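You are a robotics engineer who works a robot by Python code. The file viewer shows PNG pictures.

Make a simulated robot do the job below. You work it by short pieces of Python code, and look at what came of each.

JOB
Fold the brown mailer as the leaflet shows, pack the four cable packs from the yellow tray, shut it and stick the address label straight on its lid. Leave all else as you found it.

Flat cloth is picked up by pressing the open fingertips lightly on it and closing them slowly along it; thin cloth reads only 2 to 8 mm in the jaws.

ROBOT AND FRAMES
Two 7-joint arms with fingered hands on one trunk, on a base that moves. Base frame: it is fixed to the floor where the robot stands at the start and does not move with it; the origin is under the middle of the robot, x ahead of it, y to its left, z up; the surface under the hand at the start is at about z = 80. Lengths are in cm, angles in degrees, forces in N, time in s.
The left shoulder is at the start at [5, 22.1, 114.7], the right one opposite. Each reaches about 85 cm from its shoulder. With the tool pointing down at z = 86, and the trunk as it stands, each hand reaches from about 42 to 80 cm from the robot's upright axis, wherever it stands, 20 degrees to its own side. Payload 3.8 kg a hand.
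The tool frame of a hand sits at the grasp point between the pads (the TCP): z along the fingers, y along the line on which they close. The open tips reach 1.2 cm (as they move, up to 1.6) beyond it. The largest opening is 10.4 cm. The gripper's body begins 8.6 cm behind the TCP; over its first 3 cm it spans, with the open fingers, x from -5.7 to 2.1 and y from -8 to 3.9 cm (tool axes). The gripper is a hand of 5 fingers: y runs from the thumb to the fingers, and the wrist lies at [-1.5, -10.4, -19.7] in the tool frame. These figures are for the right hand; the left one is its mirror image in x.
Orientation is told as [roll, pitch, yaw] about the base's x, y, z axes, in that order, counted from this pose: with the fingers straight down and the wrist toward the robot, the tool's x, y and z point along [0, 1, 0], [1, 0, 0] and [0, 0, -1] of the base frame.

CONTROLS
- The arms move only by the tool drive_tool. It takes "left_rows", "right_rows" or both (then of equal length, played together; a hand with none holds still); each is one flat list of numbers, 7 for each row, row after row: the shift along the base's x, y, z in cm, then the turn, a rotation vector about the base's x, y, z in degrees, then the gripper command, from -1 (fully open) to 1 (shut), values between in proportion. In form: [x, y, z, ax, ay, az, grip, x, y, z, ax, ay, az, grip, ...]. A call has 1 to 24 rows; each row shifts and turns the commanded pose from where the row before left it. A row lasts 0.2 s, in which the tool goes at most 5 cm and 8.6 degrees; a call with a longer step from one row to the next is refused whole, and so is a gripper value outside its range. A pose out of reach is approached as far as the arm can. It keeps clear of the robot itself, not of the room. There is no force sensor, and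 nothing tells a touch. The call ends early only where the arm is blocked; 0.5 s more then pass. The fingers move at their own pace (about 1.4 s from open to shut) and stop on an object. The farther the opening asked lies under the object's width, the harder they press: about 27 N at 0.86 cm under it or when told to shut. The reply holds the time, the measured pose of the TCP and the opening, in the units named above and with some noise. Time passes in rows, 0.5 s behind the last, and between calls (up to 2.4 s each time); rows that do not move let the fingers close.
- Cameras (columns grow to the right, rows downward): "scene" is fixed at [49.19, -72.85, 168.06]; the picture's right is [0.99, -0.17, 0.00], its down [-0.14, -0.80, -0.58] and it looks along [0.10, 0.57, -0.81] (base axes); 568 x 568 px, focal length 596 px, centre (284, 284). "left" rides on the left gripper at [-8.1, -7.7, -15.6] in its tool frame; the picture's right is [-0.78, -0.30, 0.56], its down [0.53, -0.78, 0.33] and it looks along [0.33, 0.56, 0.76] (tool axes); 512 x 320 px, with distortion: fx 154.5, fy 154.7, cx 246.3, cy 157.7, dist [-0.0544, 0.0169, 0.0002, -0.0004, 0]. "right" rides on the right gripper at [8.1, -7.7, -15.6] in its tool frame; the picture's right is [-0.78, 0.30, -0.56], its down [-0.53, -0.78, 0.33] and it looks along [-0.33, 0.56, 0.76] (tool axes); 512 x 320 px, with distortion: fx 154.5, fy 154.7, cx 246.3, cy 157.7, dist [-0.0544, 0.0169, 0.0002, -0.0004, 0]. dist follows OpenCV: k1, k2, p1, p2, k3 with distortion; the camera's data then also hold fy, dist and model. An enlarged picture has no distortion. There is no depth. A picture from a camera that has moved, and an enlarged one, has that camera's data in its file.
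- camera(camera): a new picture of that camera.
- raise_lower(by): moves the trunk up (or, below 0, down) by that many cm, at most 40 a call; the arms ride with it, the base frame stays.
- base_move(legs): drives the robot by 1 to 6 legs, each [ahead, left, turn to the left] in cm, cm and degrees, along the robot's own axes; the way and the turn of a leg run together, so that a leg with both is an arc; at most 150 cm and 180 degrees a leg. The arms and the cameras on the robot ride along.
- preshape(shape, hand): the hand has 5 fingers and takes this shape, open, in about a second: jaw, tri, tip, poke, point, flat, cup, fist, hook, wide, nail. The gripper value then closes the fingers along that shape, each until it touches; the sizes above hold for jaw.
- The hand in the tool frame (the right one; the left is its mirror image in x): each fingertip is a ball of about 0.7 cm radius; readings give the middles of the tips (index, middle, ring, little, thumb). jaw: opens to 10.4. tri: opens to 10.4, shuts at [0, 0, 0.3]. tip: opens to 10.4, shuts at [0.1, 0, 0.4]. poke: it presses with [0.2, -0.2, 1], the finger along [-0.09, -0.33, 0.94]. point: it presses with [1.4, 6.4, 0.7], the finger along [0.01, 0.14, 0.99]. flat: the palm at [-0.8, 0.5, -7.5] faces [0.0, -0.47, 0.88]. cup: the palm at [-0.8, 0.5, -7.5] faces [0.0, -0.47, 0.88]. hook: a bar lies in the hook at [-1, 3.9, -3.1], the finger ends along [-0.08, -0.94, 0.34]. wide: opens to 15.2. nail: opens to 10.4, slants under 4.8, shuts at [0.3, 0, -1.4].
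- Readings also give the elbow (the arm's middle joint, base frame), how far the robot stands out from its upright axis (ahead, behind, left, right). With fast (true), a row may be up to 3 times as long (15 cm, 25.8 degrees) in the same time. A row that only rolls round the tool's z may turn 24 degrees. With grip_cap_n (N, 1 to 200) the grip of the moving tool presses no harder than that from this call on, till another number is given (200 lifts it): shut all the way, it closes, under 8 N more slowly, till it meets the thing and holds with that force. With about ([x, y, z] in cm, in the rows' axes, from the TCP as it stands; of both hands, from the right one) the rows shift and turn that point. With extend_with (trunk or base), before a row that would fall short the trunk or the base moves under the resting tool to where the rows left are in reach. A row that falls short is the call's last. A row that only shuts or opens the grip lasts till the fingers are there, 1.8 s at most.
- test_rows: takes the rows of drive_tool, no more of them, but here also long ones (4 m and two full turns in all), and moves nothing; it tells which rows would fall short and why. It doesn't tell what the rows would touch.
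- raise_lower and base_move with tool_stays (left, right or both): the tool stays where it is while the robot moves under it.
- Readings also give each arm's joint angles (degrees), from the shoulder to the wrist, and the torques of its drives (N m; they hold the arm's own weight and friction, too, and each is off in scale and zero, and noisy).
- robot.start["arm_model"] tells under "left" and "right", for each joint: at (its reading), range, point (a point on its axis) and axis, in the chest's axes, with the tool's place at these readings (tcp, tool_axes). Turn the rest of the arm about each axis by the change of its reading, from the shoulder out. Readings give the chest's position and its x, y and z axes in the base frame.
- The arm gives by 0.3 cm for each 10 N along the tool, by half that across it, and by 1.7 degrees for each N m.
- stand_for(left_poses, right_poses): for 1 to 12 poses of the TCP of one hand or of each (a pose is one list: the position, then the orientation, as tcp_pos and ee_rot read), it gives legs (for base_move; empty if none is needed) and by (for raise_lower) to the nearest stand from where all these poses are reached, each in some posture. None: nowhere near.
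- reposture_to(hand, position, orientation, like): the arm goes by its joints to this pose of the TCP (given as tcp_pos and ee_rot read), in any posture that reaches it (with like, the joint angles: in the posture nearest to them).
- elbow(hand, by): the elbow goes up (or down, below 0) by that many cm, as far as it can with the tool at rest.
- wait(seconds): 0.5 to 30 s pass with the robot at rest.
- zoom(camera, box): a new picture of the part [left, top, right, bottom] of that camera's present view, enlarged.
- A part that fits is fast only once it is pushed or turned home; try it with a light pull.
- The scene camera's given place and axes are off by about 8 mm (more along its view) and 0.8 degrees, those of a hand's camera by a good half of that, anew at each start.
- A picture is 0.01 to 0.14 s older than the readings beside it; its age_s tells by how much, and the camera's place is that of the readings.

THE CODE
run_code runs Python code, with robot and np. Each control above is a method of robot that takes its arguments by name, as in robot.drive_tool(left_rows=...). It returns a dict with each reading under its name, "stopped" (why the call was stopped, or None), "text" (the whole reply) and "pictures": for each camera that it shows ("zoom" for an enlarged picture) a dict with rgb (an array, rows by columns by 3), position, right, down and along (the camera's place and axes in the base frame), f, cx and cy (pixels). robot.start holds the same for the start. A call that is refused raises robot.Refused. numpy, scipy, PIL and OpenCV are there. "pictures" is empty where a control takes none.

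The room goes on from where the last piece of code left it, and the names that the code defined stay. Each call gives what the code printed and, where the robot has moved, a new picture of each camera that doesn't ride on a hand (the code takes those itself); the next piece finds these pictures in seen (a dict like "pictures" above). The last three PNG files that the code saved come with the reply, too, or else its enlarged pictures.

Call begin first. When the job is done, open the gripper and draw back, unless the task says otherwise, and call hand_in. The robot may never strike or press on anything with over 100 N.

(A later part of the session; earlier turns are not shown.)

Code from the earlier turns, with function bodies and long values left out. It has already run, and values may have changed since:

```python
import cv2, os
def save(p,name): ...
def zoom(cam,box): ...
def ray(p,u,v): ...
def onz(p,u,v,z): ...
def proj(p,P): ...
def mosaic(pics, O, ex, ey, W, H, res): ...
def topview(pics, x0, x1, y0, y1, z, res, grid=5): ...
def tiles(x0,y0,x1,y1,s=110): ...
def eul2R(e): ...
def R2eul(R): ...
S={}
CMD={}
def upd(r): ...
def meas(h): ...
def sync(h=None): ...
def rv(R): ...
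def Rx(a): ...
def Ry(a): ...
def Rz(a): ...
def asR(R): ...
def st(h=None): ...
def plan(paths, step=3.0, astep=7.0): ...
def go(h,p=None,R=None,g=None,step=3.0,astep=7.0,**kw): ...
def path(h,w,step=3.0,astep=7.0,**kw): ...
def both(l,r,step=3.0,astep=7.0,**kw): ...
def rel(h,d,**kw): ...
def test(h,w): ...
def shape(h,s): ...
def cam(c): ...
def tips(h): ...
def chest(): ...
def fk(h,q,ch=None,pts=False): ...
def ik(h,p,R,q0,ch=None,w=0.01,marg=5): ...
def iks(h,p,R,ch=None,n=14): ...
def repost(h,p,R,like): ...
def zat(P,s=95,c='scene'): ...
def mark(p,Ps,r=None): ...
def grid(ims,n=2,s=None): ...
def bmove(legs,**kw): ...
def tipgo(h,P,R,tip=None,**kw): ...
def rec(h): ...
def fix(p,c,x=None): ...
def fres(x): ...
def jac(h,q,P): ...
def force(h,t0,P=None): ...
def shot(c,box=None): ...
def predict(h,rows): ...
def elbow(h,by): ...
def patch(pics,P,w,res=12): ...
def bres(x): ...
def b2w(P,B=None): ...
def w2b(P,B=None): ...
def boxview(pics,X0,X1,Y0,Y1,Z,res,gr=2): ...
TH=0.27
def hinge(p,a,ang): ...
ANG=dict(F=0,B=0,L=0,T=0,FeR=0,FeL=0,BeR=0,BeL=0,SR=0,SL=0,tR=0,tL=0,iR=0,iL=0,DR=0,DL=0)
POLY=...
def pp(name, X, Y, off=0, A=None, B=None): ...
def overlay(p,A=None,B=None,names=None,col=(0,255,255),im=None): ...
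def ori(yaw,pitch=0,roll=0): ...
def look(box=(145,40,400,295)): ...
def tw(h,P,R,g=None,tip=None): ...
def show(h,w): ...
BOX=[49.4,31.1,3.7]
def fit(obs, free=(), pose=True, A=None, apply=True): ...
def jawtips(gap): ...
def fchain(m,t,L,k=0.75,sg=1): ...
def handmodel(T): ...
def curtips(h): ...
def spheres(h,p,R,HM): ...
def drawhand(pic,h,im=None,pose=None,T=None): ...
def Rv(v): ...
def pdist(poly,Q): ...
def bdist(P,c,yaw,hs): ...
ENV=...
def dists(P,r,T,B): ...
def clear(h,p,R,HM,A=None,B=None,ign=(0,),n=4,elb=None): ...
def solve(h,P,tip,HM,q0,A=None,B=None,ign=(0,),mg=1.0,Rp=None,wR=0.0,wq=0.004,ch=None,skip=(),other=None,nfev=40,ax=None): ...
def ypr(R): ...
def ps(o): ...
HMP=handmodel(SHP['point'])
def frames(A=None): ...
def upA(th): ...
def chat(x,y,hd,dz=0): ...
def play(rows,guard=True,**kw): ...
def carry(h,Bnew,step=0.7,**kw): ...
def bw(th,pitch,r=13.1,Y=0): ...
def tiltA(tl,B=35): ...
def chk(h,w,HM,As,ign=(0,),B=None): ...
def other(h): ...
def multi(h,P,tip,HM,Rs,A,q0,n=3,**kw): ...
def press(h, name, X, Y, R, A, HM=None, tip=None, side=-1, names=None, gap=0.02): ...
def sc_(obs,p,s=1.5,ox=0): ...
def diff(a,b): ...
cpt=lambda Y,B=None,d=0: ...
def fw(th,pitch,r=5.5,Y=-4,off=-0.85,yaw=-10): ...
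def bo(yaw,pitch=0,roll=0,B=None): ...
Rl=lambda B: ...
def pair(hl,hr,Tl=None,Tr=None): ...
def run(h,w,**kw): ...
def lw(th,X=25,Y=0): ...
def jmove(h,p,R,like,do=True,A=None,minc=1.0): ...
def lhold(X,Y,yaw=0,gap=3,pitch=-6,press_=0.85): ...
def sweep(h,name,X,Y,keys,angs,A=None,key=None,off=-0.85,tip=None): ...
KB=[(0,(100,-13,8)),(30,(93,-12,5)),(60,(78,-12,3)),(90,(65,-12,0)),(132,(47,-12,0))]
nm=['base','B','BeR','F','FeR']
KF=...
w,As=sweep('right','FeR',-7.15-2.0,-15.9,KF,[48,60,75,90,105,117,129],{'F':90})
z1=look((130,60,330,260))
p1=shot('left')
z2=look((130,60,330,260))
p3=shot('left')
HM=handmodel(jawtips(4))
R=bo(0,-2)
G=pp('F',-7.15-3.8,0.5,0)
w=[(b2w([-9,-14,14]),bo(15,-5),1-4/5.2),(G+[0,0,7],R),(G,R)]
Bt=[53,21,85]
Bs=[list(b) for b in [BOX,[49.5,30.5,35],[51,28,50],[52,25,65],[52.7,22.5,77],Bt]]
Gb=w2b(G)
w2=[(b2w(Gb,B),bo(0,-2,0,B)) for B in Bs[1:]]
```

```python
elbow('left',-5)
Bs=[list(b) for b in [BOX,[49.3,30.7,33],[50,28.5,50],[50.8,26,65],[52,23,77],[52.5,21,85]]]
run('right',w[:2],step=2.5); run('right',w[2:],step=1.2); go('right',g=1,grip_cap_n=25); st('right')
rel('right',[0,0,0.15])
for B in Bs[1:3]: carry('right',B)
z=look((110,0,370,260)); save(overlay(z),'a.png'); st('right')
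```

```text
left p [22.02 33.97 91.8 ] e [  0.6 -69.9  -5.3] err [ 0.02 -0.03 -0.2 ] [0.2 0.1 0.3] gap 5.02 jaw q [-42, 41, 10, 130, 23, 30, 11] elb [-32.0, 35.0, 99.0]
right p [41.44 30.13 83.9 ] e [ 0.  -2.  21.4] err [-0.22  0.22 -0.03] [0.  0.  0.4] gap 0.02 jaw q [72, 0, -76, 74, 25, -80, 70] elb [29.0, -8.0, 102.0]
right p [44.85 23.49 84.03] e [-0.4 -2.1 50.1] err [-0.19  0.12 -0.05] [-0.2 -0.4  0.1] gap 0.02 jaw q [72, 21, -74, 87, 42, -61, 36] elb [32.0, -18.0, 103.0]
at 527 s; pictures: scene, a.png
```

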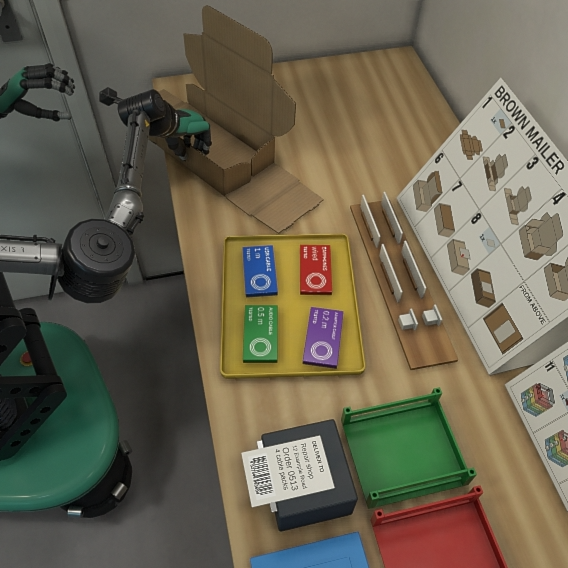

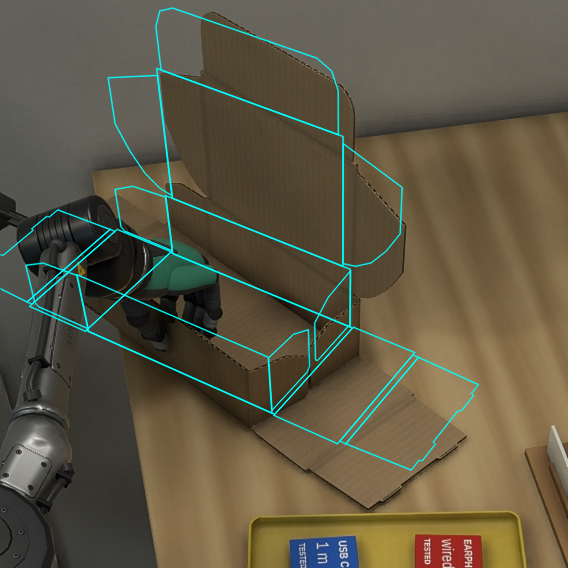

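```python
fit([(z,'iR',6.6,-26,466,437),(z,'iR',-6.6,-26,369,508),(z,'SR',7.3,-11.3,358,356),(z,'SR',-7.3,-11.3,251,429),(z,'F',-14.2,-11,249,368),(z,'DL',25.4,16.3,158,72),(z,'DR',25.4,-16.3,406,227)],free=['B','F'])
print(w2b(meas('right')[0]))
lag=50-BOX[2]; Gb=w2b(CMD['right'][0])
def carry2(B,lag): go('right',b2w(Gb,B),bo(lag,-2,0,B),step=0.6,astep=2); BOX[:]=list(B)
def envc(B,A=None):
    T=frames(A); Q=np.vstack([b2w((np.c_[np.array(POLY[n]),np.full(len(POLY[n]),TH/2),np.ones(len(POLY[n]))]@T[n].T)[:,:3],B) for n in POLY])
    return {k:round(float(bdist(Q,*ENV[k]).min()),1) for k in('tray','rack','wall')}
ENV['tray']=([60.6,-13.2,80],-7,[12.3,14.8,2.2])
for B in [list(BOX),[50.5,29,50],[50.5,28.5,62]]: print(B,envc(B))
carry2([50.5,29,50],lag); carry2([50.5,28.5,62],lag)
z=look((110,0,370,260)); save(overlay(z),'a.png'); st('right')
```

```text
fit [50.83 27.26 36.34] {'B': np.float64(88.6), 'F': np.float64(94.2)} res [-0.04 -0.2  -0.15  0.17  0.21 -0.08  0.01  0.12  0.11  0.19  0.08  0.06
 -0.22 -0.26]
[-7.05051655  0.51168621  4.03      ]
[50.832215720237485, 27.25625829421725, 36.344448408208244] {'tray': 0.7, 'rack': 4.9, 'wall': 5.4}
[50.5, 29, 50] {'tray': 6.2, 'rack': 7.2, 'wall': 6.4}
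[50.5, 28.5, 62] {'tray': 9.9, 'rack': 5.9, 'wall': 10.4}
right p [46.89 22.6  83.98] e [ 0.2 -1.8 75.8] err [-0.07  0.11 -0.1 ] [-0.1  0.2  0.2] gap 0.02 jaw q [73, 21, -71, 75, 70, -54, -8] elb [32.0, -18.0, 103.0]
at 530 s; pictures: scene, a.png
```

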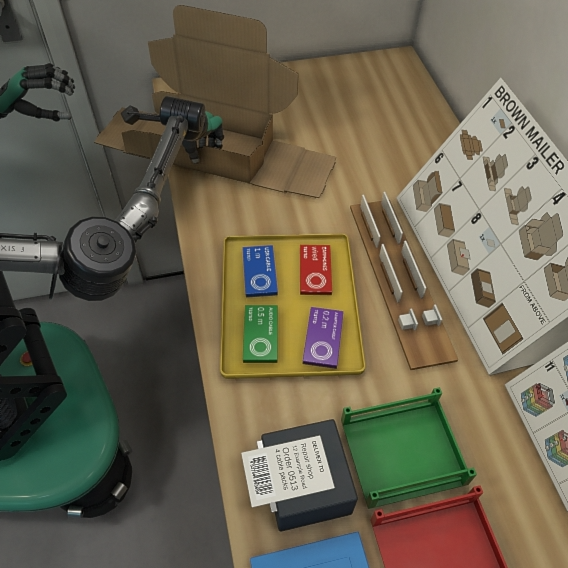

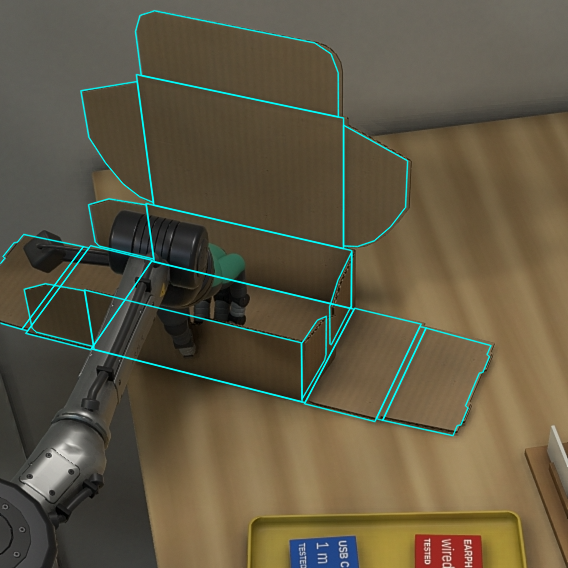

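```python
def mir(K): return [(a,(-y,p,-r)) for a,(y,p,r) in K]
Bsave=list(BOX); ql=np.array([20,16,-10,120,20,-70,0.])
for Bt in ([52.5,21,85],[53,19,92]):
    BOX[:]=Bt; print(Bt,envc(Bt))
    for name,X,K,angs in (('BeL',7.15+2.5,mir(KB),[-20,0,45,90,130]),('FeL',-7.15-2.0,mir(KF),[-20,0,45,90,130])):
        w,As=sweep('left',name,X,16,K,angs); q=ql
        for x,A in zip(w,As):
            q,e=ik('left',x[0],x[1],ql,w=0.003); J=fk('left',q,pts=True)[2]; print(name,A,round(e,2),q.round(),'elb',J[3].round(),'wr',J[5].round())
BOX[:]=Bsave
```

```text
[52.5, 21, 85] {'tray': 11.3, 'rack': 4.3, 'wall': 26.9}
BeL {'BeL': -20} 0.0 [ 11.  21.   3. 110.  53. -72. -27.] elb [-10.  33.  87.] wr [20. 43. 97.]
BeL {'BeL': 0} 0.0 [  9.  21.   2. 114.  52. -71. -25.] elb [-11.  33.  87.] wr [19. 41. 97.]
BeL {'BeL': 45} 0.0 [  3.  18.  -9. 126.  23. -67.   0.] elb [-13.  30.  86.] wr [17. 31. 98.]
BeL {'BeL': 90} 0.0 [  7.   4. -25. 123. -17. -75.  24.] elb [-9. 23. 85.] wr [21. 20. 99.]
BeL {'BeL': 130} 0.0 [ 17.  -3. -32. 109. -33. -83.  44.] elb [-3. 21. 86.] wr [26. 15. 99.]
FeL {'FeL': -20} 0.0 [  8.   1. -50. 120. -41. -90.  39.] elb [-8. 21. 85.] wr [18.  5. 99.]
FeL {'FeL': 0} 0.0 [  5.   3. -47. 123. -40. -87.  39.] elb [-10.  21.  85.] wr [17.  8. 98.]
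FeL {'FeL': 45} 0.0 [ -0.   8. -30. 129. -15. -72.  18.] elb [-13.  24.  85.] wr [16. 17. 98.]
FeL {'FeL': 90} 0.0 [ 10.  16. -20. 120.  19. -68.  -2.] elb [-9. 30. 86.] wr [21. 26. 98.]
FeL {'FeL': 130} 0.0 [ 11.  12. -22. 115.  13. -59.  -2.] elb [-8. 28. 86.] wr [23. 25. 96.]
[53, 19, 92] {'tray': 10.8, 'rack': 5.4, 'wall': 31.1}
BeL {'BeL': -20} 0.0 [  4.  21.  -2. 120.  42. -67. -13.] elb [-13.  32.  87.] wr [18. 37. 97.]
BeL {'BeL': 0} 0.0 [  3.  20.  -4. 123.  39. -66. -11.] elb [-14.  31.  87.] wr [17. 35. 97.]
BeL {'BeL': 45} 0.0 [  1.  11. -18. 129.   5. -69.  11.] elb [-13.  26.  85.] wr [17. 25. 98.]
BeL {'BeL': 90} 0.0 [  9.   0. -34. 119. -30. -80.  36.] elb [-8. 21. 85.] wr [22. 14. 99.]
BeL {'BeL': 130} 0.0 [ 20.  -7. -39. 103. -40. -90.  54.] elb [-1. 20. 87.] wr [28.  9. 99.]
FeL {'FeL': -20} 0.0 [ 14.  -7. -56. 108. -46. -98.  49.] elb [-4. 18. 86.] wr [20. -1. 99.]
FeL {'FeL': 0} 0.0 [ 11.  -5. -55. 112. -46. -95.  49.] elb [-6. 18. 86.] wr [19.  1. 98.]
FeL {'FeL': 45} 0.0 [  3.   3. -40. 124. -29. -77.  30.] elb [-11.  21.  85.] wr [18. 11. 98.]
FeL {'FeL': 90} 0.0 [  9.   9. -27. 121.   3. -70.   8.] elb [-9. 26. 85.] wr [21. 21. 98.]
FeL {'FeL': 130} 0.0 [ 10.   5. -28. 115.  -4. -61.   8.] elb [-8. 24. 85.] wr [23. 19. 96.]
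at 530 s; pictures: none, as the robot has not moved
```

```python
carry2([51.5,26,74],lag); carry2([52.5,22.5,84],lag); st('right')
rel('right',[0,0,-0.15]); go('right',g=0.2); rel('right',[0,0,8],step=2); go('right',[60,-8,97],ori(75,0))
z=look((90,10,370,290)); save(cv2.resize(overlay(z),None,fx=1.5,fy=1.5,interpolation=cv2.INTER_CUBIC),'a.png')
```

```text
right p [51.25 15.86 84.15] e [-0.1 -2.1 97.4] err [-0.22  0.26  0.07] [ 0.1 -0.1 -0.3] gap 0.02 jaw q [73, 23, -64, 61, 92, -65, -52] elb [32.0, -19.0, 103.0]
at 540 s; pictures: scene, a.png
```

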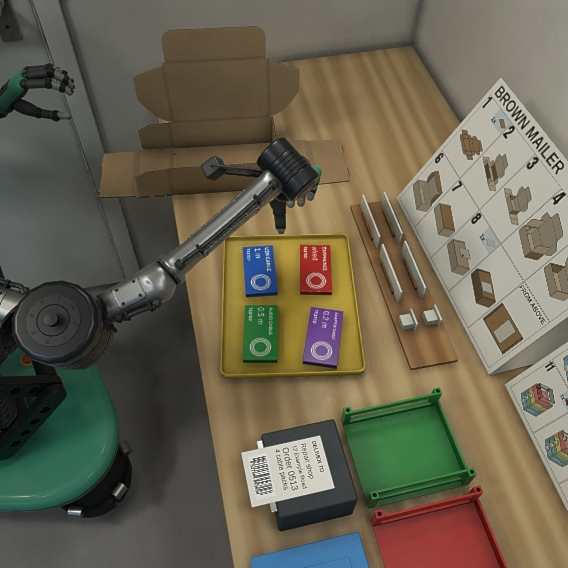

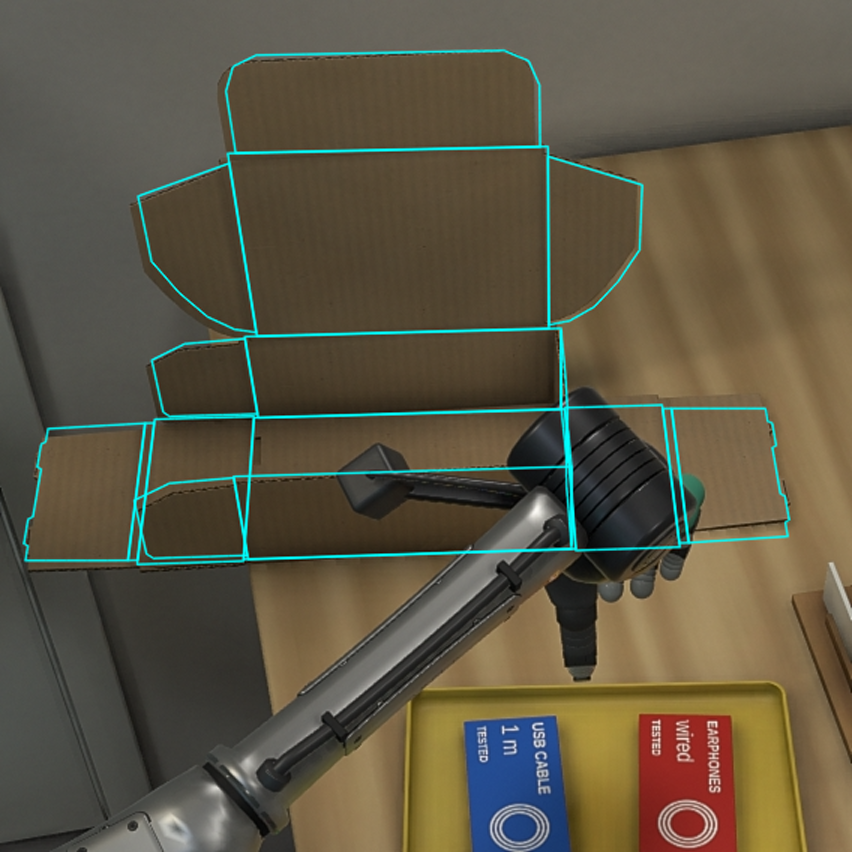

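```python
fit(sc_([('iL',-6.6,26,28,569),('iL',6.6,26,50,436),('iR',6.6,-26,764,395),('iR',-6.6,-26,786,522),('DL',25.4,16.3,131,205),('DR',25.4,-16.3,641,184),('B',14.28,-11,557,326),('BeL',12.5,17.7,148,364),('F',-14.2,11,237,481)],z),free=['B','F'])
def hold(h,X,Y,yaw=0,gap=3,pitch=-3,roll=0,press_=0.8,pre=None):
    R=bo(yaw,pitch,roll); H=b2w([X,Y,0]); HM=handmodel(jawtips(gap)); w=[(H+[0,0,11],R,1-gap/5.2),(H+[0,0,2.4],R)]
    chk(h,w,HM,None); run(h,(pre or [])+w,step=2.5); t0=np.array(S[h+'_joint torques'])
    go(h,H+[0,0,press_],step=0.3); st(h); print(w2b(tips(h))[[0,1,4]].round(2).tolist(),force(h,t0,meas(h)[0]).round(1))
hold('right',0.6,-2,-10,6.5,-2,0,0.55,pre=[(b2w([-10,-4,15]),bo(-10,-2),-0.25)])
shape('left','point')
wb,Ab=sweep('left','BeL',7.15+2.6,16,mir(KB),[-25,-10,0,15,30,45,60,75,90,105,118,130],{'B':89})
wf,Af=sweep('left','FeL',-7.15-2.0,15.9,mir(KF),[-22,-8,5,20,35,48,60,75,90,105,117,129],{'F':90,'BeL':90})
print([pair(x,CMD['right'])[0] for x in wb],[pair(x,CMD['right'])[0] for x in wf])
chk('left',wb[2::3],HMP,Ab[2::3]); chk('left',wf[2::3],HMP,Af[2::3])
pre=[tw('left',b2w([10,27,9]),bo(-95,-45)),tw('left',b2w([10.3,22,5]),wb[0][1])]
chk('left',pre+wb[:1],HMP,None,()); show('left',pre+wb[:1]); print(test('left',pre+wb))
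```

```text
fit [52.62 22.71 86.07] {'B': np.float64(90.4), 'F': np.float64(90.8)} res [ 0.05 -0.17 -0.4  -0.13 -0.19  0.11  0.28  0.06  0.19  0.04 -0.12 -0.04
  0.08 -0.05  0.03  0.15  0.08  0.  ]
0 [(0.2, 'L', 1.2), (2.9, 'T', 5.0), (3.2, 'DR', 3.2)]
1 [(0.3, 'B', 1.2), (0.4, 'L', 1.2), (0.8, 'F', 4.2)]
right p [54.54 23.41 81.6 ] e [-0.1 -1.5 76.4] err [-0.12  0.24  1.05] [-0.5  0.   0.3] gap 6.37 jaw q [77, 8, -68, 42, 82, -52, -33] elb [31.0, -11.0, 104.0]
[[4.73, -1.92, 1.35], [4.53, -3.59, 1.43], [-3.27, -1.34, 1.28]] [-0.5 -0.2 14.1]
[np.float64(16.2), np.float64(16.5), np.float64(16.5), np.float64(16.4), np.float64(15.4), np.float64(14.1), np.float64(12.8), np.float64(11.0), np.float64(9.3), np.float64(8.0), np.float64(7.0), np.float64(6.1)] [np.float64(10.9), np.float64(11.0), np.float64(11.0), np.float64(10.9), np.float64(10.7), np.float64(10.4), np.float64(10.2), np.float64(9.7), np.float64(9.1), np.float64(8.4), np.float64(7.9), np.float64(7.4)]
0 [(0.2, 'BeL', 0.1), (3.7, 'SL', 0.1), (3.7, 'iL', 4.1)]
1 [(0.2, 'BeL', 0.1), (3.2, 'iL', 4.1), (3.6, 'tL', 4.1)]
2 [(0.3, 'BeL', 0.1), (3.2, 'SL', 4.1), (3.4, 'DL', 5.0)]
3 [(0.3, 'BeL', 0.1), (2.2, 'FeL', 4.2), (2.9, 'DL', 5.0)]
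0 [(0.3, 'FeL', 0.1), (3.1, 'SL', 0.1), (3.7, 'iL', 1.1)]
1 [(0.3, 'FeL', 0.1), (2.5, 'iL', 4.1), (2.8, 'tL', 4.1)]
2 [(0.3, 'FeL', 0.1), (1.9, 'BeL', 0.1), (2.2, 'DL', 5.0)]
3 [(0.3, 'FeL', 0.1), (0.6, 'BeL', 1.2), (2.1, 'SL', 4.1)]
0 [(8.8, 'iL', 0.0), (8.8, 'wall', 6.0), (9.5, 'BeL', 0.0)]
1 [(4.4, 'BeL', 0.0), (5.2, 'iL', 0.0), (5.8, 'tL', 0.0)]
2 [(2.1, 'BeL', 0.0), (2.1, 'table', 0.0), (3.0, 'SL', 0.0)]
1 0.0 elb [-29.  42. 103.] wr [ 1. 41. 91.] [-46.  58.  16. 128.  28.  11.  19.]
3 0.05 elb [-21.  49. 111.] wr [ 8. 44. 97.] [-56.  84.  33. 126.  73.  -6.  -0.]
5 0.03 elb [ -7.  50. 121.] wr [16. 45. 99.] [-43. 118.  14. 115.  76.   4.  24.]
6 0.0 elb [ -4.  50. 120.] wr [20. 44. 98.] [-52. 124.  22. 108.  80.   5.  24.]
left hand would fall short: row 12, 13, 14 (row 12: joint 1, 2 at its end (1 is at the shoulder); short by 1.9 cm and 7.0 degrees; another posture of the arm reaches the last pose; with extend_with the robot looks for a place from which the rows are in reach)
left fingertips at the last pose, as now bent (base frame): [[44.3, 26.1, 82.8], [36.5, 23.0, 86.4], [35.3, 24.0, 86.9], [34.4, 25.0, 87.3], [42.1, 24.1, 84.7]]
at 548 s; pictures: scene
```

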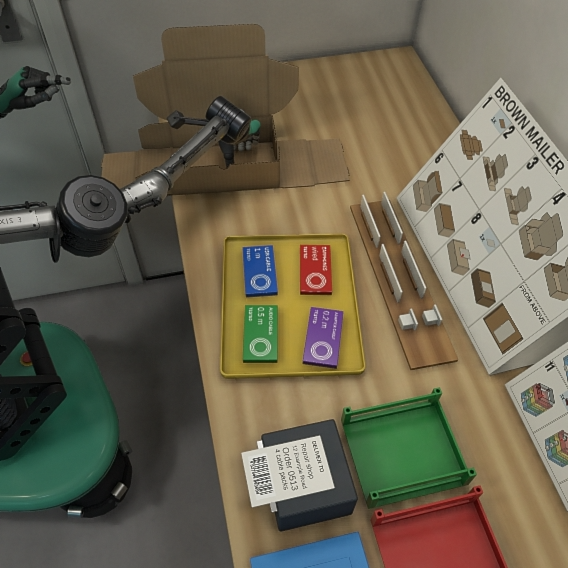

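```python
print(w2b(tips('left')[0]),wb[0][0].round(1))
for yaw in (0,8,16):
    pre=[tw('left',[30,35.5,87],ori(yaw,-62)),tw('left',[36,35.5,86],ori(yaw,-35)),tw('left',[37,35,85],ori(yaw-5,-14)),wb[0]]
    print(yaw); show('left',pre)
chk('left',pre,HMP,None,())
```

```text
[ 7.64683868 29.37975625 17.76080067] [32.6 36.6 81.1]
0
1 0.0 elb [-28.  35.  94.] wr [ 3. 38. 84.] [-30.  39.   0. 118.  21.  26.  10.]
3 0.0 elb [-25.  37.  93.] wr [ 7. 38. 87.] [-21.  40.  -2. 120.  22.   2.  11.]
5 0.0 elb [-19.  43.  96.] wr [13. 39. 97.] [ -3.  52.  -8. 124.  35. -34.  15.]
7 0.01 elb [-13.  44.  95.] wr [20. 44. 98.] [ 15.  49. -15. 109.  68. -50. -14.]
8
1 0.0 elb [-27.  29.  91.] wr [ 5. 35. 81.] [-26.  25.  -1. 115.  19.  20.   1.]
3 0.01 elb [-22.  31.  89.] wr [11. 35. 93.] [-14.  25.  -1. 127.  17. -30.   7.]
5 0.0 elb [-15.  37.  90.] wr [ 16.  37. 100.] [  4.  34.  -5. 126.  30. -62.   8.]
7 0.01 elb [-12.  39.  90.] wr [20. 44. 98.] [ 12.  34.  -3. 108.  61. -63. -21.]
16
1 0.0 elb [-26.  23.  89.] wr [ 5. 31. 81.] [-27.  12.  -0. 117.  16.  18.  -6.]
3 0.01 elb [-20.  22.  86.] wr [11. 31. 93.] [-14.   5.   1. 129.   7. -34.  -2.]
5 0.0 elb [-13.  27.  85.] wr [ 16.  34. 100.] [  2.  11.  -0. 129.  14. -70.  -1.]
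7 0.01 elb [-9. 32. 87.] wr [20. 44. 98.] [ 13.  16.   8. 108.  51. -76. -31.]
0 [(3.8, 'iL', 4.1), (6.4, 'BeL', 0.0), (8.4, 'tL', 0.0)]
1 [(3.6, 'BeL', 4.0), (4.4, 'iL', 4.2), (5.5, 'DL', 0.1)]
2 [(2.8, 'BeL', 4.0), (4.2, 'DL', 0.2), (4.4, 'table', 0.0)]
3 [(2.1, 'BeL', 0.0), (2.1, 'table', 0.0), (3.0, 'SL', 0.0)]
at 548 s; pictures: none, as the robot has not moved
```

```python
KB2=[(0,(98,-11,4)),(30,(92,-11,3)),(60,(78,-11,2)),(90,(65,-11,0)),(132,(49,-11,0))]
wb,Ab=sweep('left','BeL',7.15+1.7,16,mir(KB2),[-25,-10,0,15,30,45,60,75,90,105,118,129],{'B':90})
chk('left',wb[0::3],HMP,Ab[0::3])
yaw=13; pre=[tw('left',[30,35.5,87],ori(yaw,-62)),tw('left',[36,35.5,86],ori(yaw,-35)),tw('left',[37,35,85],ori(yaw-5,-14)),tw('left',b2w([10.2,16,3.5]),wb[0][1]),wb[0]]
run('left',pre,step=2); st('left'); run('left',wb[1:6],step=0.6,astep=5); st('left')
z=look((90,80,290,280)); save(overlay(z,Ab[5]),'a.png'); nm=['base','B','BeL','F','FeL']; save(overlay(shot('right'),Ab[5],names=nm),'b.png')
```

```text
0 [(-0.3, 'BeL', 0.1), (3.0, 'table', 0.1), (3.7, 'SL', 0.1)]
1 [(0.1, 'BeL', 0.1), (2.4, 'iL', 4.1), (2.7, 'SL', 0.1)]
2 [(0.2, 'BeL', 0.1), (2.4, 'iL', 4.1), (2.4, 'tL', 4.1)]
3 [(0.3, 'BeL', 0.1), (2.4, 'SL', 4.1), (2.6, 'table', 4.1)]
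left p [32.13 36.45 80.36] e [ -3.9 -11.1 -11.8] err [-0.3   0.05 -0.18] [ 0.1 -0.1  0.1] gap 9.61 point q [10, 26, 0, 112, 49, -68, -21] elb [-12.0, 35.0, 88.0]
left p [31.37 29.25 80.52] e [ -2.5 -11.3   1.3] err [-0.24  0.01 -0.05] [ 0.  -0.3  0.2] gap 0.0 point q [2, 16, -8, 125, 20, -67, -1] elb [-13.0, 29.0, 86.0]
at 556 s; pictures: scene, a.png, b.png
```

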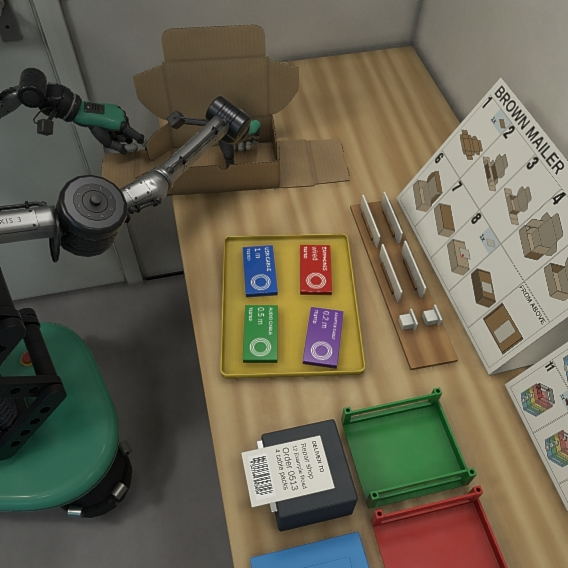

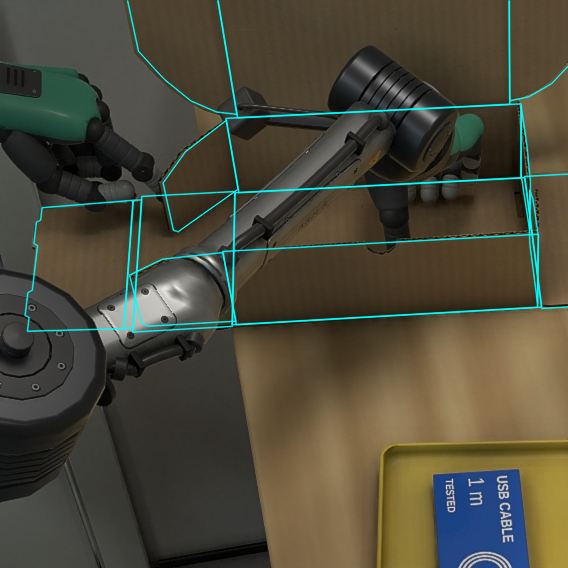

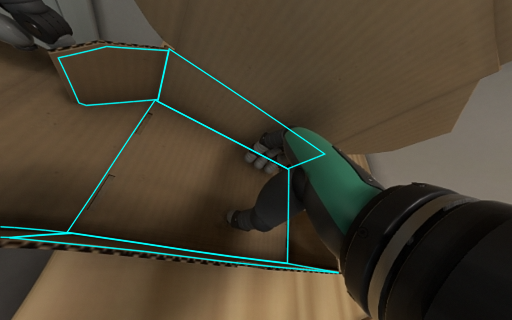

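```python
wb,Ab=sweep('left','BeL',7.15+1.8,15.9,mir(KB2),[60,75,90,105,118,133],{'B':90})
run('left',wb,step=0.6,astep=5); st('left'); p1=shot('right')
path('left',wb[::-1][1:],step=1,astep=6); p2=shot('right')
save(grid([overlay(p1,Ab[-1],names=nm),overlay(p2,{'BeL':90},names=nm)]),'b.png')
pre=[tw('left',b2w([2,22,6]),bo(-75,-12)),tw('left',b2w([-9.8,22,6]),wf[0][1]),tw('left',b2w([-10.5,17,4]),wf[0][1])]
chk('left',pre+wf[:1],HMP,{'BeL':90},()); print(test('left',pre+wf)); print([pair(x,CMD['right'])[0] for x in pre]); print(S['right_elbow'])
```

```text
left p [38.54 23.76 80.78] e [ -0.2 -11.3  37. ] err [-0.25  0.11  0.05] [ 0.  -0.4 -0.1] gap 9.57 point q [26, 12, -41, 109, -19, -88, 56] elb [-2.0, 30.0, 88.0]
0 [(5.1, 'iL', 0.0), (5.7, 'tL', 0.0), (6.0, 'SL', 0.0)]
1 [(4.2, 'FeL', 0.0), (5.8, 'iL', 0.0), (6.3, 'tL', 0.0)]
2 [(2.6, 'FeL', 0.0), (4.2, 'SL', 0.0), (4.4, 'table', 0.0)]
3 [(1.8, 'FeL', 0.0), (1.8, 'table', 0.0), (2.4, 'SL', 0.0)]
left hand would fall short: row 1, 2 (row 1: joint 4 at its end (1 is at the shoulder); short by 0.7 cm and 0.0 degrees; another posture of the arm reaches the last pose; with extend_with the robot looks for a place from which the rows are in reach)
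left fingertips at the last pose, as now bent (base frame): [[43.6, 20.5, 82.1], [35.7, 23.9, 85.6], [35.4, 25.5, 86.1], [35.6, 26.6, 86.6], [39.8, 20.7, 83.8]]
[np.float64(15.7), np.float64(13.9), np.float64(11.0)]
[30.89, -11.02, 104.5]
at 563 s; pictures: scene, b.png
```

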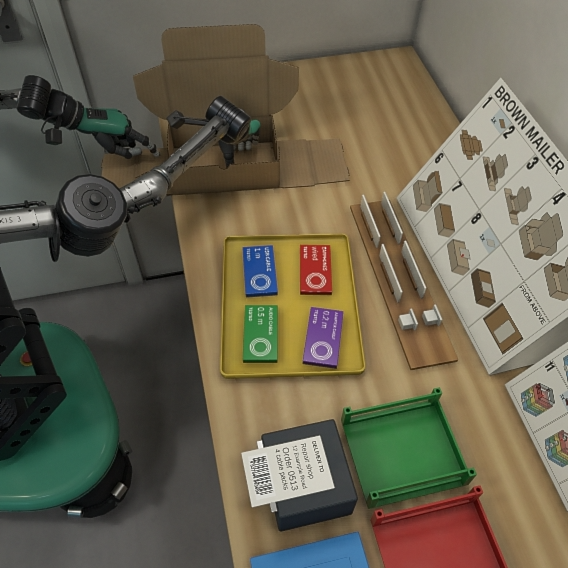

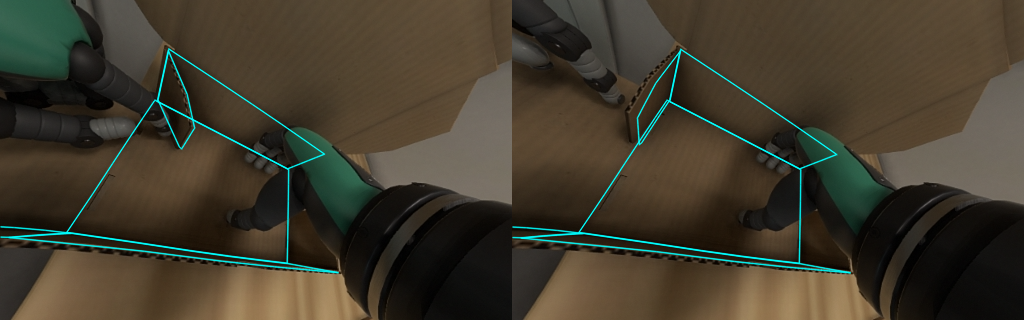

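```python
wb,Ab=sweep('left','BeL',7.15+1.8,15.9,mir(KB2),[75,90,105,118,128,137],{'B':90})
run('left',wb,step=0.8,astep=5); path('left',wb[::-1][1:],step=1,astep=6); ANG['BeL']=88; p2=shot('right')
wf,Af=sweep('left','FeL',-7.15-1.7,15.9,mir(KF),[-22,-8,5,20,35,48,60,75,90,105,117,128,135],{'F':90})
pre=[tw('left',b2w([0,16,10]),bo(-70,-12)),tw('left',b2w([-10.3,16.5,10]),wf[0][1]),tw('left',b2w([-10.5,16.5,4]),wf[0][1])]
chk('left',pre+wf[:1],HMP,None,()); print([pair(x,CMD['right'])[0] for x in pre])
run('left',pre+wf[:1],step=2); run('left',wf[1:5],step=0.6,astep=5); st('left')
z=look((90,80,290,280)); save(overlay(z,Af[4]),'a.png'); save(grid([overlay(p2,names=nm),overlay(shot('right'),Af[4],names=nm)]),'b.png')
```

```text
0 [(5.5, 'BeL', 0.0), (6.0, 'DL', 3.2), (7.0, 'FeL', 0.0)]
1 [(3.9, 'FeL', 0.0), (6.1, 'F', 0.0), (9.5, 'SL', 0.0)]
2 [(2.6, 'FeL', 0.0), (4.1, 'table', 0.0), (4.2, 'SL', 0.0)]
3 [(1.5, 'table', 0.0), (1.8, 'FeL', 0.0), (2.2, 'SL', 0.0)]
[np.float64(8.5), np.float64(7.7), np.float64(10.7)]
left p [30.25 18.62 80.54] e [  3.  -12.2  13.3] err [-0.23 -0.02 -0.05] [ 0.2 -0.2 -0.4] gap 9.61 point q [22, 31, -52, 129, -10, -82, 52] elb [-7.0, 37.0, 89.0]
at 577 s; pictures: scene, a.png, b.png
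```

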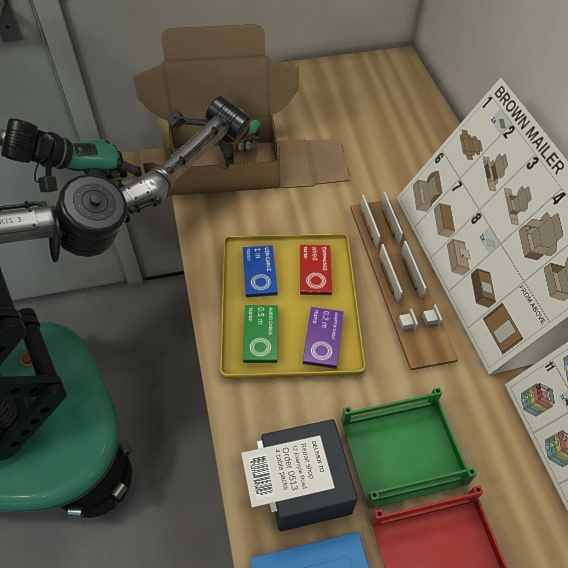

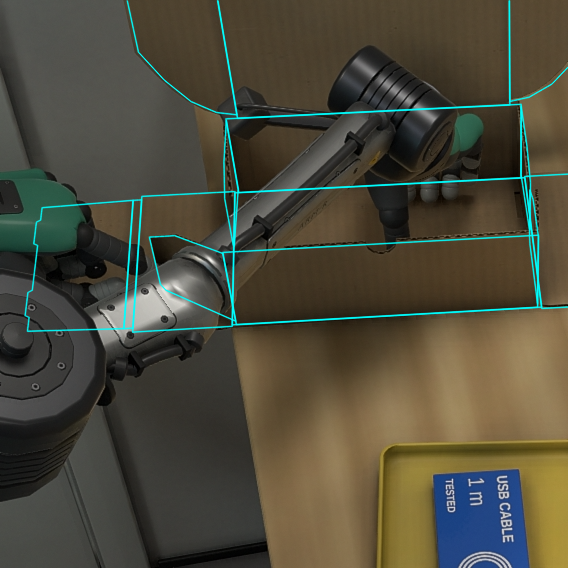

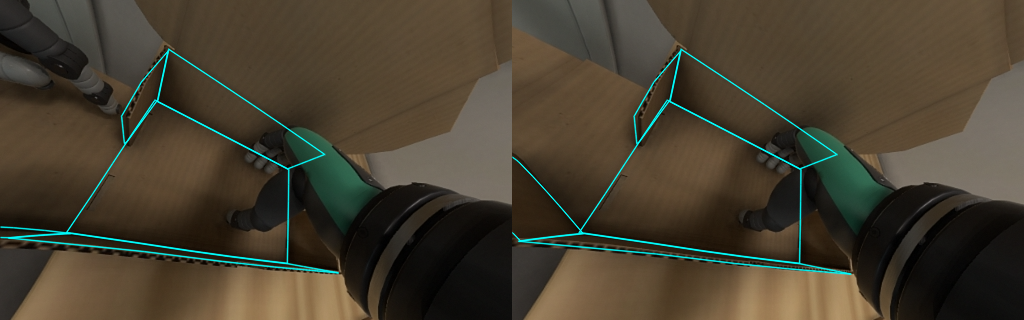

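```python
run('left',wf[5:-1]+[sweep('left','FeL',-7.15-1.7,15.9,mir(KF),[133],{'F':91})[0][0]],step=0.6,astep=5); st('left'); p1=shot('right')
path('left',wf[::-1][2:8],step=1,astep=6); p2=shot('right')
z=look((90,80,290,280)); save(overlay(z,{'FeL':90}),'a.png'); save(grid([overlay(p1,{'FeL':130},names=nm),overlay(p2,{'FeL':90},names=nm)]),'b.png')
```

```text
left p [38.13 22.48 80.04] e [  1.8 -17.1  -8.1] err [-0.24 -0.07  0.07] [-0.2 -0.1 -0.2] gap 9.59 point q [30, 39, -46, 115, 16, -51, 31] elb [-6.0, 41.0, 93.0]
at 588 s; pictures: scene, a.png, b.png
```

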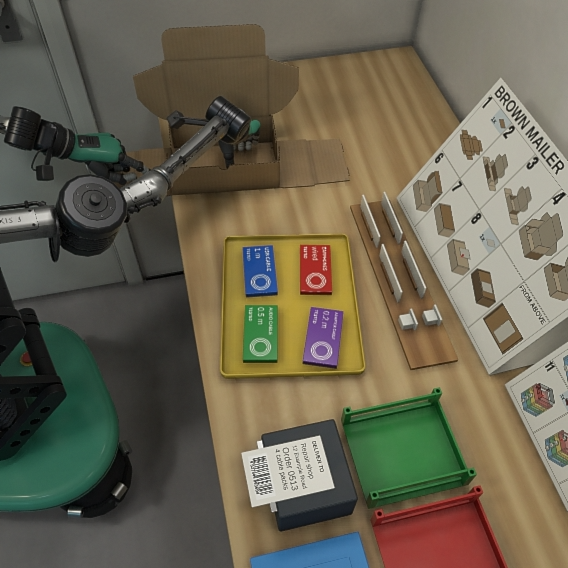

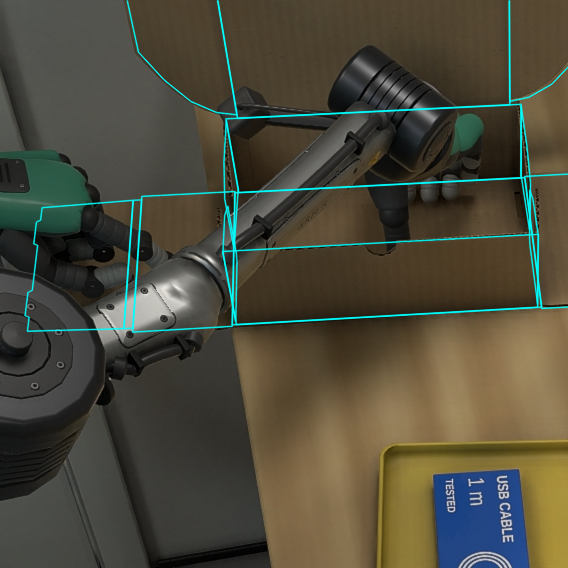

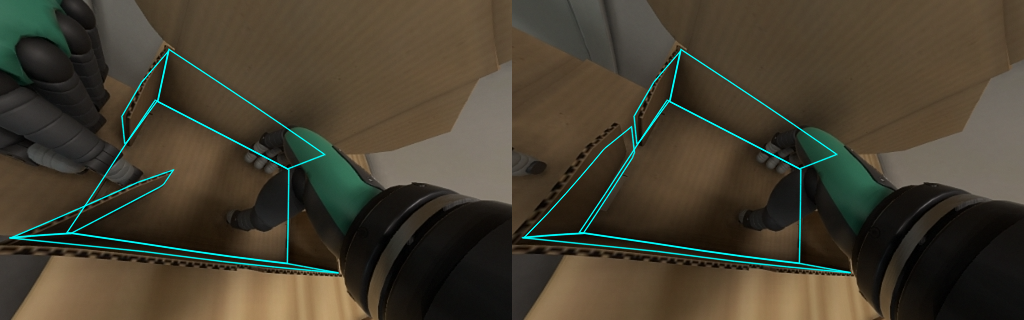

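```python
wf,Af=sweep('left','FeL',-7.15-1.8,15.9,mir(KF),[75,90,105,117,128,138],{'F':91})
run('left',wf,step=0.8,astep=5); path('left',wf[::-1][1:],step=1,astep=6); ANG.update(FeL=88,F=90); p2=shot('right')
elbow('left',-4)
R=bo(-55,-35,0)
def lp(B): return tw('left',pp('DL',23,12,0.85,{'B':B}),R)
w=[tw('left',b2w([0,16,9]),bo(-75,-25)),lp(99),lp(90),lp(81)]
chk('left',w,HMP,[None,None,{'B':90},{'B':81}]); print([pair(x,CMD['right'])[0] for x in w]); print(test('left',w)); show('left',w)
save(overlay(p2,names=nm),'b.png')
```

```text
left p [33.06 22.79 80.66] e [  1.  -11.5  -3.8] err [-0.24  0.02  0.04] [ 0.   0.  -0.4] gap 9.64 point q [18, 36, -36, 125, 15, -64, 27] elb [-10.0, 39.0, 90.0]
0 [(6.4, 'DL', 3.2), (6.5, 'FeL', 0.1), (6.6, 'BeL', 0.1)]
1 [(2.7, 'DL', 2.2), (3.8, 'L', 0.1), (5.5, 'T', 0.1)]
2 [(0.5, 'DL', 0.1), (2.2, 'L', 0.1), (4.2, 'T', 0.1)]
3 [(0.8, 'DL', 0.1), (2.4, 'L', 0.1), (4.3, 'T', 0.1)]
[np.float64(9.5), np.float64(7.8), np.float64(9.7), np.float64(11.8)]
every row is in reach
left fingertips at the last pose, as now bent (base frame): [[41.0, 32.3, 96.0], [32.1, 29.8, 96.6], [30.8, 30.7, 96.9], [30.1, 31.7, 97.3], [37.6, 29.9, 96.3]]
1 1.0 elb [-14.  35.  88.] wr [14. 22. 99.] [  6.  31. -31. 136. -11. -65.  40.]
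3 0.0 elb [-8. 30. 86.] wr [ 18.  17. 102.] [ 15.  17. -38. 130. -37. -77.  48.]
5 0.0 elb [-9. 33. 87.] wr [ 18.  22. 102.] [ 15.  22. -30. 131. -29. -73.  47.]
at 598 s; pictures: scene, b.png
```

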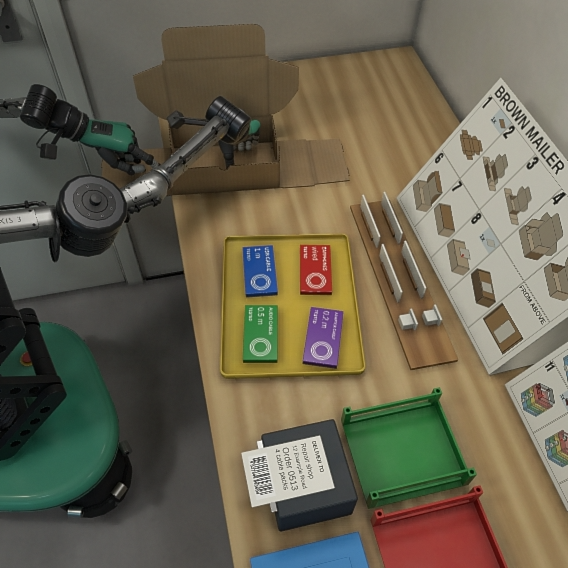

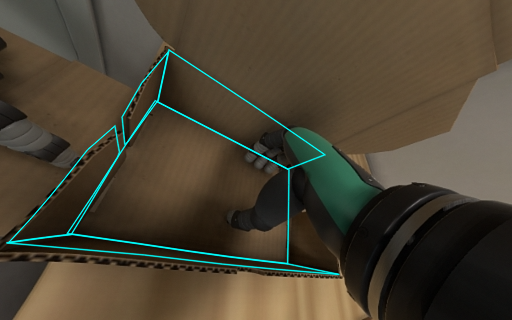

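```python
run('left',w[:2],step=2); path('left',w[2:],step=0.6); path('left',[w[2],w[1]],step=1.5); p2=shot('right'); z=look((90,10,330,250))
ANG.update(FeL=91,F=87,B=86)
save(overlay(p2,names=nm+['DL','L']),'b.png'); save(overlay(z),'a.png')
def sl(th,pitch,yaw=-14,r=11.5,X=1.0,off=-0.85,t=0): return tw('left',pp('iL',X,11.3+r,off,{'SL':th,'tL':t,'iL':t}),ori(yaw,pitch))
pre=[tw('left',[33,26,93],ori(15,-45)),tw('left',[30,33,90],ori(12,-62)),tw('left',[29,36,85],ori(8,-72)),tw('left',[29,36,77.5],ori(5,-80)),sl(-7,-80)]
chk('left',pre,HMP,None,()); show('left',pre); print(test('left',pre+[sl(a,-80+a*0.25) for a in (0,20,40,60,80)]))
```

```text
0 [(6.2, 'DL', 0.0), (9.6, 'iL', 4.2), (9.8, 'BeL', 0.0)]
1 [(5.7, 'iL', 4.1), (6.9, 'DL', 0.0), (9.9, 'tL', 4.1)]
2 [(3.7, 'iL', 4.1), (7.9, 'tL', 0.0), (8.1, 'SL', 0.0)]
3 [(4.3, 'iL', 0.1), (6.8, 'tL', 0.0), (7.0, 'SL', 0.0)]
4 [(0.9, 'iL', 0.1), (3.3, 'tL', 0.0), (3.9, 'SL', 0.0)]
1 2.03 elb [-22.  36.  91.] wr [ 8. 22. 92.] [-11.  38. -32. 136. -57. -45.  75.]
3 0.01 elb [-22.  44.  98.] wr [ 5. 31. 84.] [-12.  59. -33. 124. -91. -49. 126.]
5 0.01 elb [-20.  43.  96.] wr [ 5. 36. 75.] [  -2.   55.  -43.  101. -114.  -60.  153.]
7 0.05 elb [-10.  42.  93.] wr [ 6. 37. 64.] [  27.   44.  -83.   68. -109.  -86.  164.]
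9 0.17 elb [-0. 42. 95.] wr [ 9. 33. 65.] [  54.   35. -127.   69.  -94.  -97.  164.]
every row is in reach
left fingertips at the last pose, as now bent (base frame): [[38.3, 24.7, 91.4], [30.7, 29.1, 88.2], [30.5, 30.7, 88.2], [30.5, 32.0, 88.5], [34.4, 25.4, 90.0]]
at 604 s; pictures: scene, b.png, a.png
```

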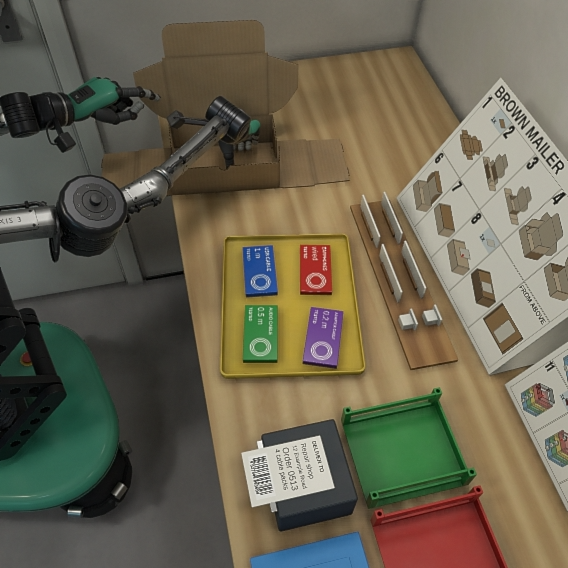

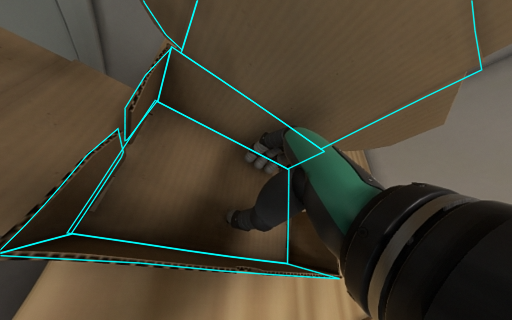

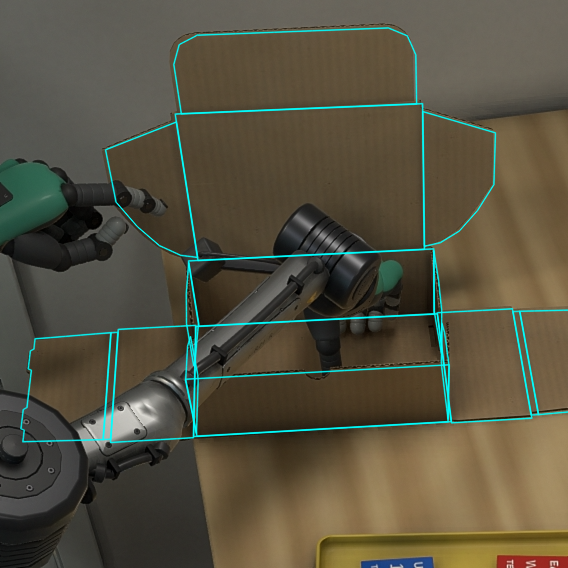

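```python
def jway(h,targets,n=6,verbose=True,HM=None,A=None):
    # targets: list of (p,R,like); joint-space interpolation -> tool poses
    q0=np.array(S[h+'_joint angles'],float); out=[]; HM=handmodel(curtips(h)) if HM is None else HM
    for p,R,like in targets:
        q1,e=ik(h,p,R,like,w=0.004); worst=(99,); my=-99
        for s in np.linspace(0,1,n+1)[1:]:
            pp_,RR,J=fk(h,q0+(q1-q0)*s,pts=True); out.append((pp_,RR)); worst=min(worst,clear(h,pp_,RR,HM,A,None,(),1)[0]); my=max(my,J[3][1])
        out[-1]=(np.array(p,float),asR(R)); q0=q1
        if verbose: print('q',q1.round(),'e',round(e,2),worst,'elb y',round(my,1))
    return out
ANG['B']=85
T_=[tw('left',[33,30,92],ori(8,-45))[:2]+([-10,18,-10,130,0,-25,10],),tw('left',[29,35,86],ori(5,-70))[:2]+([-25,20,-5,115,5,35,5],),tw('left',[29,36,77.5],ori(5,-80))[:2]+([-15,20,-5,85,5,60,5],),sl(-7,-80)[:2]+([-10,20,-15,85,-10,60,20],)]
w=jway('left',T_); show('left',w); print(test('left',w+[sl(a,-80+a*0.25) for a in (0,20,40,60,80)]))
```

```text
q [-24.  19.  -3. 138.   2. -22.  12.] e 0.0 (3.5, 'DL', 0.0) elb y 29.4
q [-22.  23.  -3. 105.   8.  35.  11.] e 0.0 (2.6, 'iL', 4.1) elb y 28.8
q [-4. 17. -9. 68.  5. 65. 11.] e 0.0 (3.5, 'iL', 4.1) elb y 28.7
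q [ -2.  16. -16.  69.  -8.  66.  22.] e 0.0 (1.0, 'iL', 0.1) elb y 28.4
1 0.0 elb [-13.  34.  88.] wr [15. 22. 99.] [  8.  28. -32. 133. -23. -63.  47.]
3 0.0 elb [-18.  38.  91.] wr [12. 26. 96.] [ -2.  40. -25. 136. -21. -46.  53.]
5 0.79 elb [-25.  35.  92.] wr [ 7. 30. 93.] [-21.  36.  -9. 136. -29. -22.  55.]
7 0.0 elb [-25.  29.  90.] wr [ 7. 31. 88.] [-23.  23.  -4. 127. -35.  -4.  52.]
9 0.0 elb [-24.  23.  88.] wr [ 7. 33. 82.] [-23.  11.   3. 116. -32.  18.  44.]
11 0.0 elb [-23.  21.  88.] wr [ 5. 36. 77.] [-21.   5.   9. 105. -27.  38.  37.]
13 0.0 elb [-20.  21.  86.] wr [ 5. 37. 72.] [-15.   3.  10.  92. -25.  48.  33.]
15 0.0 elb [-17.  21.  86.] wr [ 6. 37. 68.] [-10.   2.  11.  80. -24.  57.  29.]
17 0.0 elb [-15.  22.  85.] wr [ 6. 37. 64.] [ -4.   2.  12.  68. -23.  67.  26.]
19 0.0 elb [-15.  23.  85.] wr [ 7. 36. 65.] [ -4.   3.   8.  68. -25.  68.  28.]
21 0.0 elb [-15.  23.  85.] wr [ 8. 35. 65.] [ -4.   4.   4.  68. -27.  69.  30.]
23 0.0 elb [-15.  23.  85.] wr [ 9. 33. 65.] [ -4.   5.   1.  69. -29.  70.  32.]
Traceback (most recent call last):
  File "code99", line 14, in <module>
    w=jway('left',T_); show('left',w); print(test('left',w+[sl(a,-80+a*0.25) for a in (0,20,40,60,80)]))
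                                             ~~~~^^^^^^^^^^^^^^^^^^^^^^^^^^^^^^^^^^^^^^^^^^^^^^^^^^^^^^
  File "code6", line 57, in test
    r=robot.test_rows(**{h+'_rows':[float(x) for q in rows for x in q]}); return r['text']
Refused: rows must be a list of 7 to 168 entries
at 604 s; pictures: none, as the robot has not moved
```

```python
def test(h,w):
    rows=plan({h:w},20,40)[h]
    if len(rows)>24:
        idx=np.unique(np.linspace(0,len(w)-1,20).round().astype(int)); rows=plan({h:[w[i] for i in idx]},40,80)[h]
    r=robot.test_rows(**{h+'_rows':[float(x) for q in rows[:24] for x in q]}); return r['text']
run('left',w[:12],step=2.5); st('left'); run('left',w[12:],step=2.5); st('left')
run('left',[sl(a,-80+a*0.25) for a in (0,8,16,24,32,40,48)],step=0.8); st('left')
z=look((90,60,310,280)); p=shot('right'); A={'SL':44,'tL':5,'iL':5}; nm=['base','B','BeL','F','FeL','SL','tL','iL']
save(grid([overlay(z,A),overlay(p,A,names=nm)]),'a.png')
```

```text
left p [26.44 36.43 80.26] e [  1.  -70.1   3.8] err [-0.29  0.22  0.18] [ 0.3 -0.1 -0.3] gap 9.64 point q [-20, 1, 12, 104, -35, 41, 43] elb [-22.0, 19.0, 88.0]
left p [29.24 27.06 71.89] e [  0.1 -80.3 -13.9] err [-0.17  0.18  0.2 ] [-0.1 -0.3  0.2] gap 9.64 point q [-3, 15, -13, 68, -11, 67, 23] elb [-16.0, 28.0, 86.0]
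left p [30.97 26.95 82.39] e [  0.2 -68.2 -14.3] err [-0.19 -0.03  0.12] [ 0.  -0.2 -0.1] gap 9.64 point q [-13, 28, -12, 107, -11, 31, 32] elb [-22.0, 32.0, 89.0]
at 614 s; pictures: scene, a.png
```

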